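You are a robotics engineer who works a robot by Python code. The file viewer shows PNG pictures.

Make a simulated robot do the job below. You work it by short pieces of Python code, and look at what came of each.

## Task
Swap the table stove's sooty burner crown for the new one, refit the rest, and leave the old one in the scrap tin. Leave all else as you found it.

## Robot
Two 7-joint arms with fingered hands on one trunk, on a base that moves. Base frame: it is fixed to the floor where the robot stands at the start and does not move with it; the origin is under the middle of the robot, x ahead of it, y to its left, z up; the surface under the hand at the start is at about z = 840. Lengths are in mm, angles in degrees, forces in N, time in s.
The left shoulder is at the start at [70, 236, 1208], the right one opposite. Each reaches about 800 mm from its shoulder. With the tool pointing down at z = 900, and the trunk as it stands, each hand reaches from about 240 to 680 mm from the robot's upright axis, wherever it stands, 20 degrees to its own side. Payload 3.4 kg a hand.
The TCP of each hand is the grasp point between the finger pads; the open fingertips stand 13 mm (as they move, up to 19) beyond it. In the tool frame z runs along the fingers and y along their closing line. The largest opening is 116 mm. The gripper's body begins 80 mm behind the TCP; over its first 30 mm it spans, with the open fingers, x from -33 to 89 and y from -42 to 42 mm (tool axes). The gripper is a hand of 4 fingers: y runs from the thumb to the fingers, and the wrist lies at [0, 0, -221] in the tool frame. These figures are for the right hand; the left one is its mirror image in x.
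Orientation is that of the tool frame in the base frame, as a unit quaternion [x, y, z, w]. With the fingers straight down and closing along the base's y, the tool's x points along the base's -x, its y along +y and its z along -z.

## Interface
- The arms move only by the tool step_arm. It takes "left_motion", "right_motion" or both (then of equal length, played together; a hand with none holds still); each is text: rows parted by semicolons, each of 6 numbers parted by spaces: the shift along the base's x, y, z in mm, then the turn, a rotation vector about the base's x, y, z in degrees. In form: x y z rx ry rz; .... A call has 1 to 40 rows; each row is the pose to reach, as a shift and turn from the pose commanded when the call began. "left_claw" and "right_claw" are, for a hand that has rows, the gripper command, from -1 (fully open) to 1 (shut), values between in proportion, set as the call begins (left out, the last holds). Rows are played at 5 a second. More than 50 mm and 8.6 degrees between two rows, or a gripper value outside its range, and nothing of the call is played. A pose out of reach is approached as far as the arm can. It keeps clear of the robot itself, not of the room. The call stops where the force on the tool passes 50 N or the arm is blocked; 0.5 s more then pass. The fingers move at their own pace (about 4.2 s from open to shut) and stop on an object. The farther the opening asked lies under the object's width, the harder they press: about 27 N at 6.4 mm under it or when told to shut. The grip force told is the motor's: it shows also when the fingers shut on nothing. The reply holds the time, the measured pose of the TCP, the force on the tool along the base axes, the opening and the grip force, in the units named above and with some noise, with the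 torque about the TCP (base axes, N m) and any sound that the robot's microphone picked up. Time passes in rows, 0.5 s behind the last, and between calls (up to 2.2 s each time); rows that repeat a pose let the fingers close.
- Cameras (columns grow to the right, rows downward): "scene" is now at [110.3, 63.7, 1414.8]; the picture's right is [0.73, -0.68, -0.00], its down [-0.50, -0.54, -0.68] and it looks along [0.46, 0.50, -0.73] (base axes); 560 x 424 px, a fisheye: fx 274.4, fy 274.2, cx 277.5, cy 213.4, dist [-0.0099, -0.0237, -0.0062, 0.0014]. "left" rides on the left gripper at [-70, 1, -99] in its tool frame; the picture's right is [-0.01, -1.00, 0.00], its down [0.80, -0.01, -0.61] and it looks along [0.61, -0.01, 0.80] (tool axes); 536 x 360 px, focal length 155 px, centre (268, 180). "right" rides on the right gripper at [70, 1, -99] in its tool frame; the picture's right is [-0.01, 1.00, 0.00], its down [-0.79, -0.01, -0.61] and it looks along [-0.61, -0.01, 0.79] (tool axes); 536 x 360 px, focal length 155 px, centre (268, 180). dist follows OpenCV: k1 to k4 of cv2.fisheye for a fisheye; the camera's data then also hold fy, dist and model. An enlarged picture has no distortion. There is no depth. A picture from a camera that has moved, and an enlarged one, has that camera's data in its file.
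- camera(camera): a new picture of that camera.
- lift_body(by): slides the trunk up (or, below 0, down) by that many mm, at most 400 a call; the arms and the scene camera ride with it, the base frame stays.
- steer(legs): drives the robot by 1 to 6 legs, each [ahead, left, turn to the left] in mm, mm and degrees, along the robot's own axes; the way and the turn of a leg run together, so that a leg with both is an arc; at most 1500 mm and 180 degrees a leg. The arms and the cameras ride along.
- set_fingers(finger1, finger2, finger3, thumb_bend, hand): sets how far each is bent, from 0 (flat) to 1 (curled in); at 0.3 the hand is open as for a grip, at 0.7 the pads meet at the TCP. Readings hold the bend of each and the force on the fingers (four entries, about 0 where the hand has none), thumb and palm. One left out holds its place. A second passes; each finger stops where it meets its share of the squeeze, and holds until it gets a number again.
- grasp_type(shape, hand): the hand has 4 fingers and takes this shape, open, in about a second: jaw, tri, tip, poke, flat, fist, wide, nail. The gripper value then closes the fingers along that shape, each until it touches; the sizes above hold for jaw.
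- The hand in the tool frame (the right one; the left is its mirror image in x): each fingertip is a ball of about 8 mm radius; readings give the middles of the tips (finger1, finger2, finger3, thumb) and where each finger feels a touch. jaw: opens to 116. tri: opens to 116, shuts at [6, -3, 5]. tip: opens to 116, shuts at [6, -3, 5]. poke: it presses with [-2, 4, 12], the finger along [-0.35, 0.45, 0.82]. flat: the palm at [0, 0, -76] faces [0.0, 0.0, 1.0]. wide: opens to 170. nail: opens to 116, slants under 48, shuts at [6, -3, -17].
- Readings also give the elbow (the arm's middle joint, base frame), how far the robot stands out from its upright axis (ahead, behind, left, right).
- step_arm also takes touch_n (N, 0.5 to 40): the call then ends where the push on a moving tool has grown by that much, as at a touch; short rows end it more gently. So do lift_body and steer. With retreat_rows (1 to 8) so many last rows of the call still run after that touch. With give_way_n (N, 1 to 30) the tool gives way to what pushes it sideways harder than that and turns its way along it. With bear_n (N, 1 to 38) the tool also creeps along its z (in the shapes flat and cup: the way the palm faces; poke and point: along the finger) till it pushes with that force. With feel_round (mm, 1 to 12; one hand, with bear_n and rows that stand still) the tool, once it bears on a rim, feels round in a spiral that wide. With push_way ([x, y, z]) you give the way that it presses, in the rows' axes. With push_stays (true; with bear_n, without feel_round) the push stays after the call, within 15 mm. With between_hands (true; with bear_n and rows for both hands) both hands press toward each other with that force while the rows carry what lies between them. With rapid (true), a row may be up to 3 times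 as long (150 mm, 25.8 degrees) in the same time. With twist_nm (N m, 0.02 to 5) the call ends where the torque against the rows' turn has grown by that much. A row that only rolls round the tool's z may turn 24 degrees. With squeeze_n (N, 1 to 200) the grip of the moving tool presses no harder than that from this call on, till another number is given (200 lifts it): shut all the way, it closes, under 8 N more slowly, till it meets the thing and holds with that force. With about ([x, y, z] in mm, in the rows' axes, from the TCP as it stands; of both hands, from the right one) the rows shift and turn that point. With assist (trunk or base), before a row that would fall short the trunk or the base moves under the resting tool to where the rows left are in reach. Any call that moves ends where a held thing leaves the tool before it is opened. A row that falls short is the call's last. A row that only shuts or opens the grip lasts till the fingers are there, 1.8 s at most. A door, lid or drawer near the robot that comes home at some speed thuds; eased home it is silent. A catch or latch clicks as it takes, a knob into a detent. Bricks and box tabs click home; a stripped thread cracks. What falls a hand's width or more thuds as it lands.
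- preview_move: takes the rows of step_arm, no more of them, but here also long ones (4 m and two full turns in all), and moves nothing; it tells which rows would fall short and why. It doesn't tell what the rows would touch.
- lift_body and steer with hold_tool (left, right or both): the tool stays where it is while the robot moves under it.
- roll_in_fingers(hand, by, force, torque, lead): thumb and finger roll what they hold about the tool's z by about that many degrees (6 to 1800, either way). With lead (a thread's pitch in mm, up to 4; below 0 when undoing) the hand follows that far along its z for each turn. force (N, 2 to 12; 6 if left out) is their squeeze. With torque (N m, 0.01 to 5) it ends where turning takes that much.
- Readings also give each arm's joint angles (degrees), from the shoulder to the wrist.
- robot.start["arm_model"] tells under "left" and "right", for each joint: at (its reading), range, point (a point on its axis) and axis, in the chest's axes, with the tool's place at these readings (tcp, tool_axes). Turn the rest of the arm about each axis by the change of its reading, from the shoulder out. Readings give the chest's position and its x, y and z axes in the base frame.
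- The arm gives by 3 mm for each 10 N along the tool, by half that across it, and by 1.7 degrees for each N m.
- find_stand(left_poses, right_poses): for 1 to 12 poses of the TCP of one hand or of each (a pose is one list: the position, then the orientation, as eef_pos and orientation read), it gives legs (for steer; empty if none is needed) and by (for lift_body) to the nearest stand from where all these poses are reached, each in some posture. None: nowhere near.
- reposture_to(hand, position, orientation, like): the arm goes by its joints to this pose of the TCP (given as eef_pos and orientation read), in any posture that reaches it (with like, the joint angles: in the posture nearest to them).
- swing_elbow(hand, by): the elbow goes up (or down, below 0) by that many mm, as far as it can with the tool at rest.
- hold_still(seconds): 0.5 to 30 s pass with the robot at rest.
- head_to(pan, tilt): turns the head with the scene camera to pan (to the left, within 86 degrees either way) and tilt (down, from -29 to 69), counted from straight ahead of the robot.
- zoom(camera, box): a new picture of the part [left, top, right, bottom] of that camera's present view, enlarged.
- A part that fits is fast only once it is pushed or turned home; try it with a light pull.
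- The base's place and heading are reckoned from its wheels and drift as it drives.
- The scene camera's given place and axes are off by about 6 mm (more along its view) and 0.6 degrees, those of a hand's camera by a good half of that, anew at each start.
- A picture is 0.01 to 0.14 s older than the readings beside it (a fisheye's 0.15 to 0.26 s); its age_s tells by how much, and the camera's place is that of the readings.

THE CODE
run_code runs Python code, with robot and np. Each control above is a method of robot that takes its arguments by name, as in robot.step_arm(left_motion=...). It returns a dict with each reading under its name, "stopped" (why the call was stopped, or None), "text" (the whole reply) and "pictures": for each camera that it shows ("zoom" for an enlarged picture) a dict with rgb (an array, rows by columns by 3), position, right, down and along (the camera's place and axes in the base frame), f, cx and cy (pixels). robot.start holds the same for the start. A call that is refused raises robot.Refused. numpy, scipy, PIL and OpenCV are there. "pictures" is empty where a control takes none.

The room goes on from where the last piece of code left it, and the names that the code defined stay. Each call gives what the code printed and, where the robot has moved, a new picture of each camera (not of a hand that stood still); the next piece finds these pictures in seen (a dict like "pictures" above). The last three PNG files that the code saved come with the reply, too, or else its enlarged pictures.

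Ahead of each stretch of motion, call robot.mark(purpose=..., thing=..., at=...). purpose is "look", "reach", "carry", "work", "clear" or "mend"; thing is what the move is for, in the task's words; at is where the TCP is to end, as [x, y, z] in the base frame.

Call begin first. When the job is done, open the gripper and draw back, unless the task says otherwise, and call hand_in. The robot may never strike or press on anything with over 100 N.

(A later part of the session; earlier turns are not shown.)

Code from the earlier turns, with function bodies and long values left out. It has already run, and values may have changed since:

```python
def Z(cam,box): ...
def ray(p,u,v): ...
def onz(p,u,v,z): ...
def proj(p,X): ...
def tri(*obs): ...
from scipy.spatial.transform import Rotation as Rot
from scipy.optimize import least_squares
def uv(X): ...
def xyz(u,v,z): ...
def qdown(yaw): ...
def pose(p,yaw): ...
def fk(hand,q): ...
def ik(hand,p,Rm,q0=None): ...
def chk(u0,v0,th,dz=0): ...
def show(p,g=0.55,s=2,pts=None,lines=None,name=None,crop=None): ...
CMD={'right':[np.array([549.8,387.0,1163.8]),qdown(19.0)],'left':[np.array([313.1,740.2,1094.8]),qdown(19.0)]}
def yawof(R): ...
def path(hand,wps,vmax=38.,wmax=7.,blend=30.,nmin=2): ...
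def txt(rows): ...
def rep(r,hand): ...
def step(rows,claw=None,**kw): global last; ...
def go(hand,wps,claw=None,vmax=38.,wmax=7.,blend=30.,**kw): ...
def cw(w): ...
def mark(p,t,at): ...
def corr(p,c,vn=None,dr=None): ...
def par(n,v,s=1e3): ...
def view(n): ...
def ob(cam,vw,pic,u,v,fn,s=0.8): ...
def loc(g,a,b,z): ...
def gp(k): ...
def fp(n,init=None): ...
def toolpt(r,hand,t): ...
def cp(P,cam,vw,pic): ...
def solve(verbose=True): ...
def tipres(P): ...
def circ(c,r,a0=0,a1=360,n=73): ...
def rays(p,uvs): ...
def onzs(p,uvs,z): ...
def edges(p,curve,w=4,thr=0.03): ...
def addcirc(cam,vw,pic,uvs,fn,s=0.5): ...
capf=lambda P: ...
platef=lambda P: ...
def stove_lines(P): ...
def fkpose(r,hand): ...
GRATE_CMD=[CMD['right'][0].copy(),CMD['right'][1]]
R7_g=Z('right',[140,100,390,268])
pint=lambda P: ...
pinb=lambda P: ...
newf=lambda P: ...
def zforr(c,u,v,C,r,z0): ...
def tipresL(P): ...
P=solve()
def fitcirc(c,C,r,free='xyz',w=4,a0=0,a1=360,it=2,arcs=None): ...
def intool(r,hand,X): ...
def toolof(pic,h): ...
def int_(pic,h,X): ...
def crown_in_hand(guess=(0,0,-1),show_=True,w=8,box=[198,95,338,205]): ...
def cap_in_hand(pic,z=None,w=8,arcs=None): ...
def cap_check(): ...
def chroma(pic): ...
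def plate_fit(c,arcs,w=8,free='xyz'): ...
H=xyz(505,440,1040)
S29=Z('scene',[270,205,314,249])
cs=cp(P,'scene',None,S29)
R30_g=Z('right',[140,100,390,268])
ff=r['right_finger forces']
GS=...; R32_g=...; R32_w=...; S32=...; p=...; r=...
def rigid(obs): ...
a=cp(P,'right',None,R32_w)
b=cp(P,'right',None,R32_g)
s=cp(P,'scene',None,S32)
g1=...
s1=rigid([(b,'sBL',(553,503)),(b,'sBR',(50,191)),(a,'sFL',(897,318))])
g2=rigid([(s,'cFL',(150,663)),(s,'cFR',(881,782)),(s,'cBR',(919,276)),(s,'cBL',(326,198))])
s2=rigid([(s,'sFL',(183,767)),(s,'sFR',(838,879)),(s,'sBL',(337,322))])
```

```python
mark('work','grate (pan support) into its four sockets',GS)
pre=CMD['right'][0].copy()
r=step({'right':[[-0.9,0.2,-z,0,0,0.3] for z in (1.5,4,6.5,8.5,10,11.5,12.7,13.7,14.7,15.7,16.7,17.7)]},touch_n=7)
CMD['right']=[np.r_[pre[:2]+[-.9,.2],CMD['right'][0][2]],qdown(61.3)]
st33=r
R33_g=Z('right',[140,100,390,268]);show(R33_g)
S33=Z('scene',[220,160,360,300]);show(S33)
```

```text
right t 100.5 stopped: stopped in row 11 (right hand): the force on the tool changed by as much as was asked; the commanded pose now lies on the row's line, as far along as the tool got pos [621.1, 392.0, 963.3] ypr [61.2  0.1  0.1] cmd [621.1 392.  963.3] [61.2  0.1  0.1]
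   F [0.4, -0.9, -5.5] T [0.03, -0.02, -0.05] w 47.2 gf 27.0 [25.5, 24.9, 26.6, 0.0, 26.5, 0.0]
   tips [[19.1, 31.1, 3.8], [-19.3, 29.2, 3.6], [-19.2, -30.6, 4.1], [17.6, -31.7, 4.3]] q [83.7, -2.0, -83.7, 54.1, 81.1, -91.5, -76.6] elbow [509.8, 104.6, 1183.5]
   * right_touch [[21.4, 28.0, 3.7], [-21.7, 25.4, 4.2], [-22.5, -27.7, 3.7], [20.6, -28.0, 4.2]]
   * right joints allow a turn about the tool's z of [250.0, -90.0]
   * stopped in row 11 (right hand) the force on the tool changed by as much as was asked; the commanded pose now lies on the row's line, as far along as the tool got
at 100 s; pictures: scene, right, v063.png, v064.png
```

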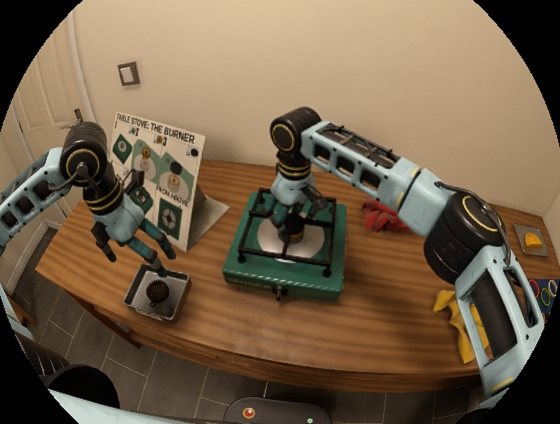

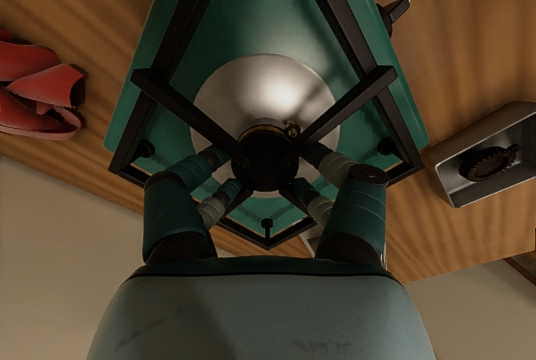

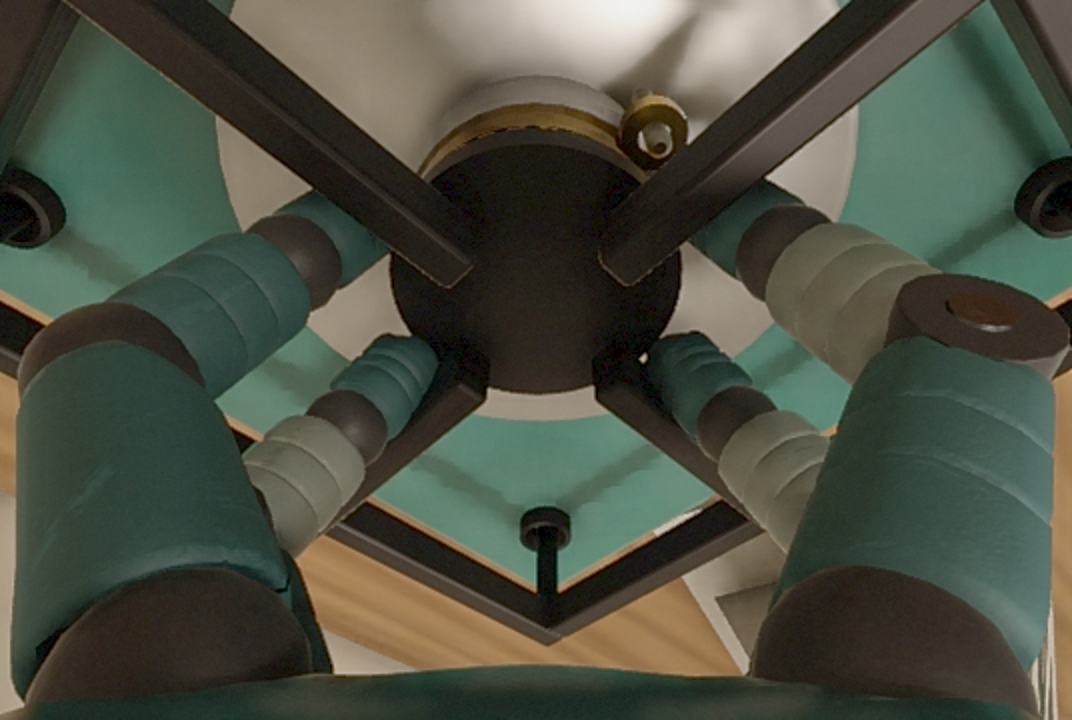

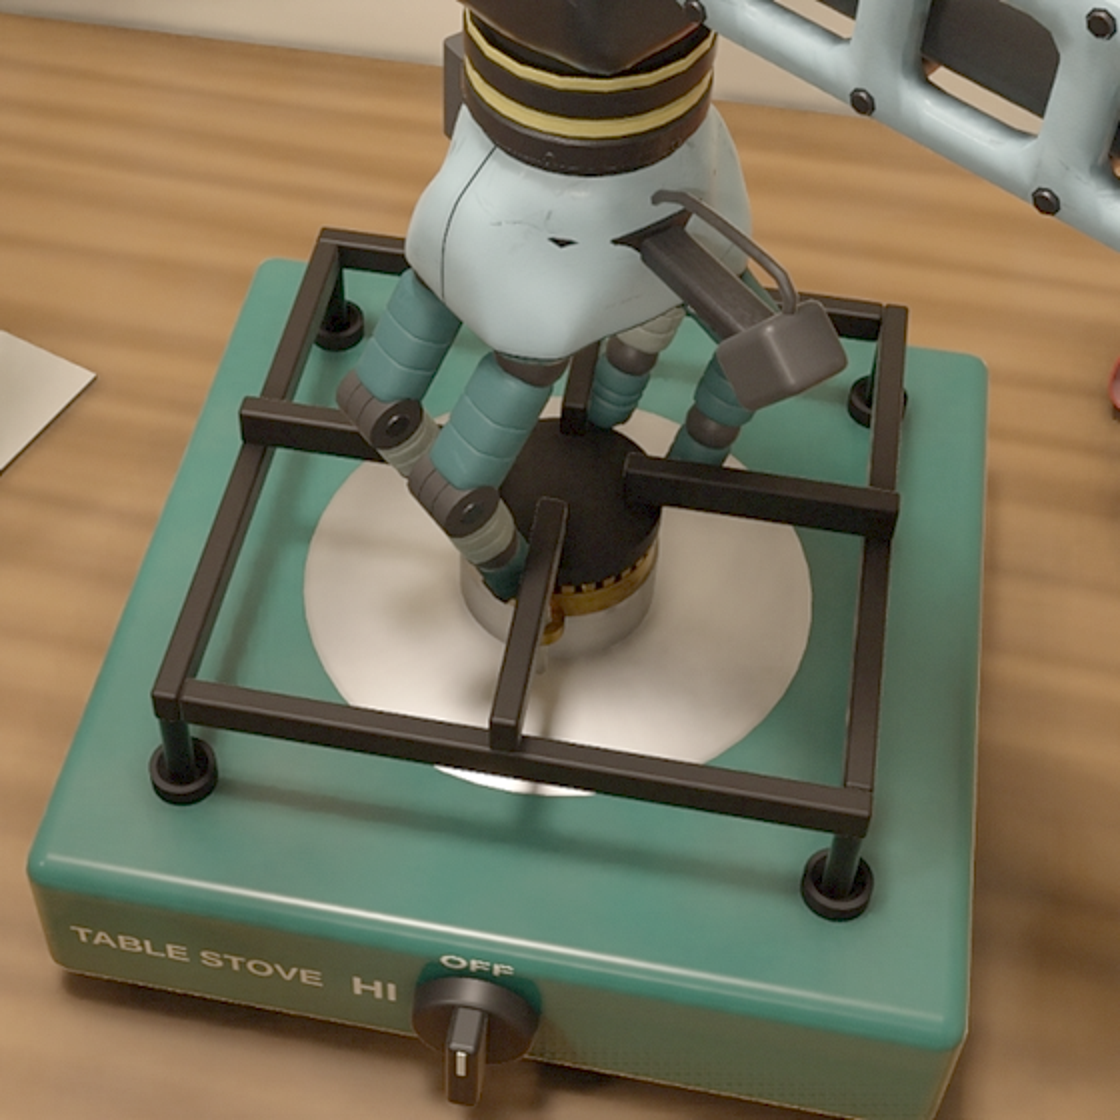

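```python
H=xyz(600,-20,1070)
mark('clear','grate (pan support)',H)
r=step({'right':[[0,0,-0.5,0,0,0]]},{'right':cw(72)})
p=CMD['right'][0]
r=go('right',[(np.r_[p[:2],1030],61.3,30),(H,50)],claw=cw(100),vmax=36)
S34=Z('scene',[220,178,352,310]);cs=cp(P,'scene',None,S34);show(cs,lines=stove_lines(P))
show(Z('scene',[270,203,314,247]),g=.7)
show(Z('scene',[115,250,200,330]),g=.8,s=1)
```

```text
right t 101.8 stopped: None pos [619.7, 392.2, 963.5] ypr [61.2  0.2  0.1] cmd [621.1 393.5 962.8] [61.3  0.   0. ]
   F [0.5, 0.4, 0.8] T [-0.02, -0.03, -0.01] w 71.4 gf 0.0 [0.1, 0.0, 0.1, 0.0, 0.0, 0.0]
   tips [[19.3, 45.1, 3.6], [-19.4, 45.6, 4.2], [-19.2, -45.2, 5.4], [18.2, -44.0, 3.5]] q [83.6, -2.2, -83.8, 53.8, 81.0, -91.4, -76.8] elbow [506.2, 104.6, 1186.4]
   * right joints allow a turn about the tool's z of [250.0, -90.0]
right t 105.1 stopped: None pos [578.3, 152.0, 1070.4] ypr [50.2  0.1  0. ] cmd [ 580.4  153.3 1070. ] [50.  0.  0.]
   F [0.1, 0.1, 0.7] T [0.02, 0.0, 0.03] w 99.5 gf 0.2 [0.1, 0.0, 0.1, 0.0, 0.1, 0.1]
   tips [[18.8, 57.9, 4.7], [-19.3, 57.9, 4.8], [-18.4, -57.2, 5.1], [18.0, -58.4, 3.6]] q [89.8, 50.2, -75.0, 113.7, 96.0, -103.5, -57.1] elbow [512.7, -139.1, 1220.4]
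   * right joints allow a turn about the tool's z of [230.0, -110.0]
at 105 s; pictures: scene, right, v065.png, v066.png, v067.png
```

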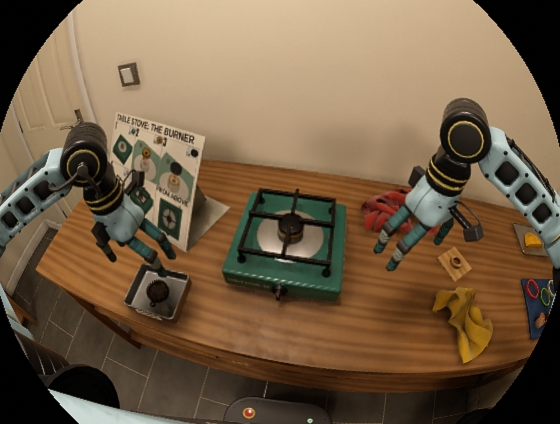

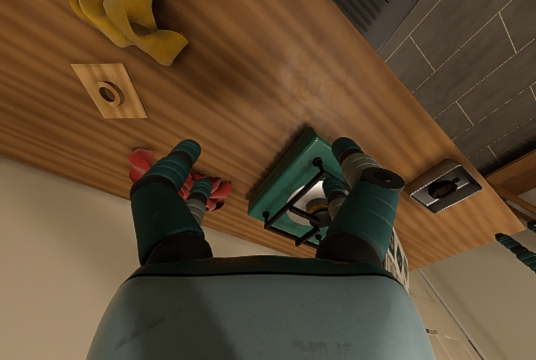

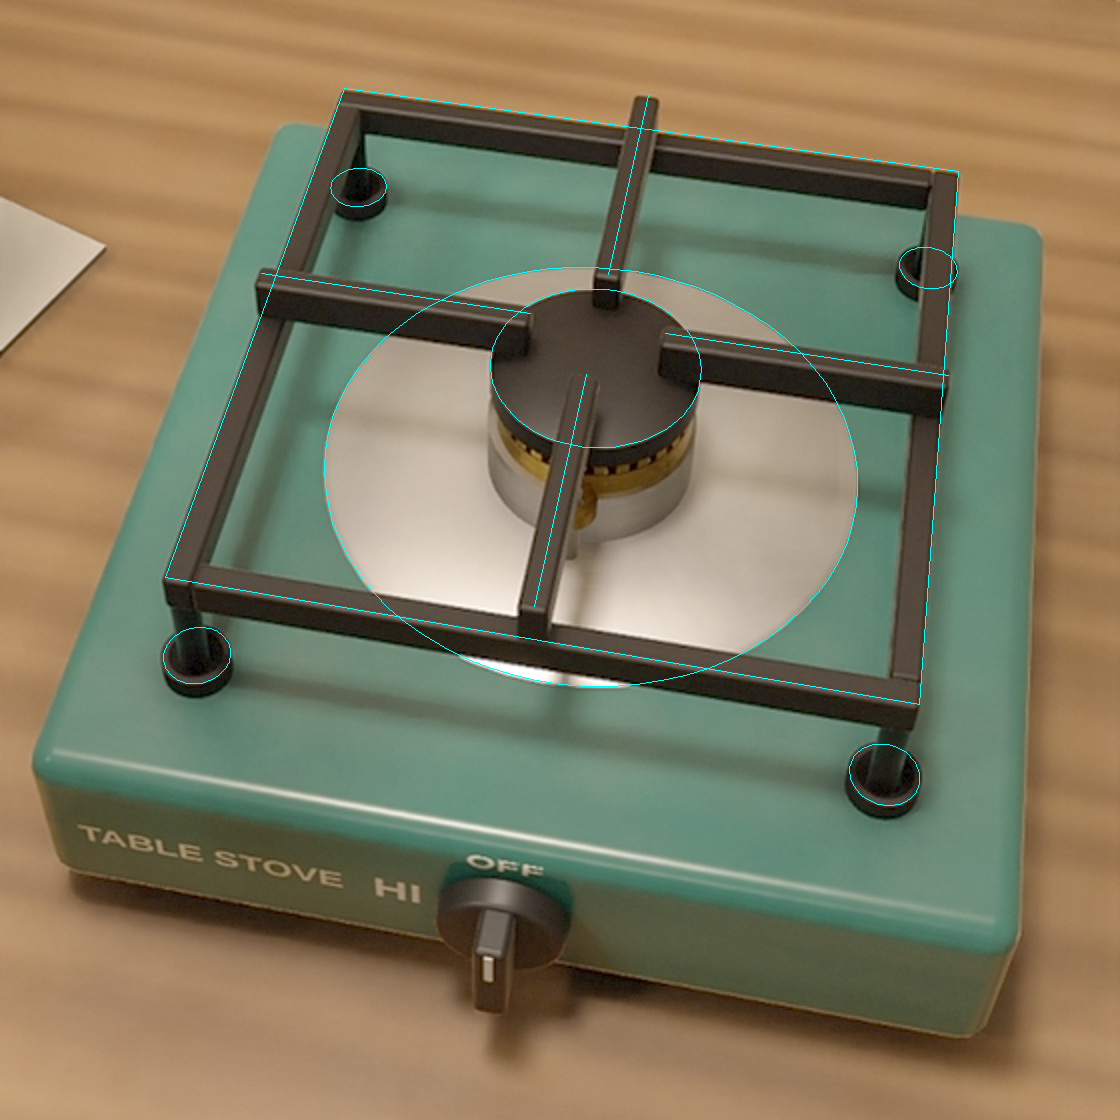

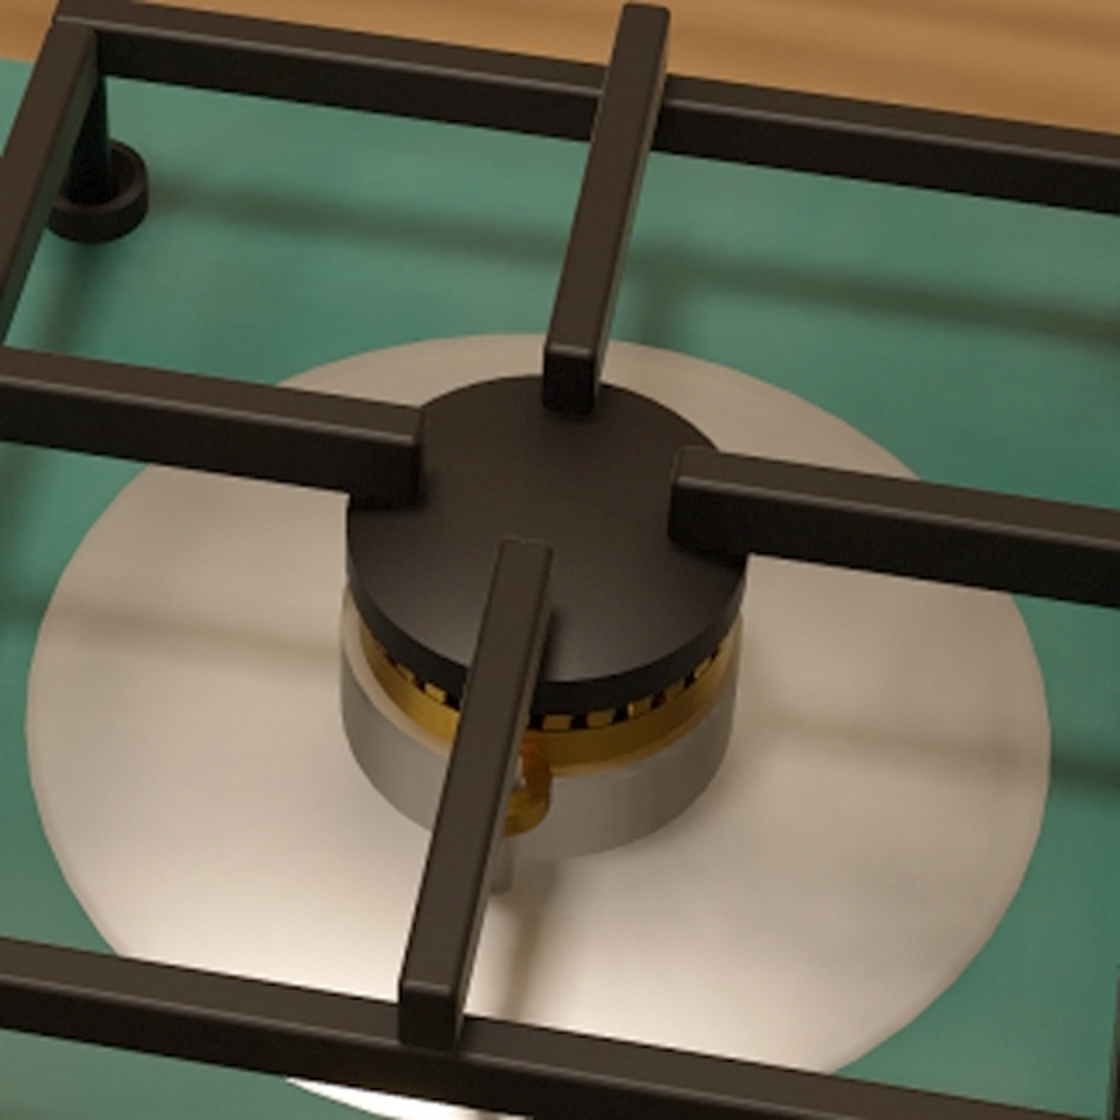

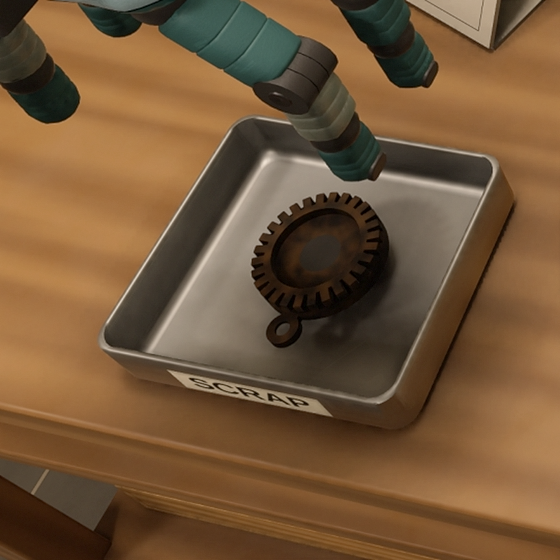

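Request:
hand_in()

```text
Handed in.
```

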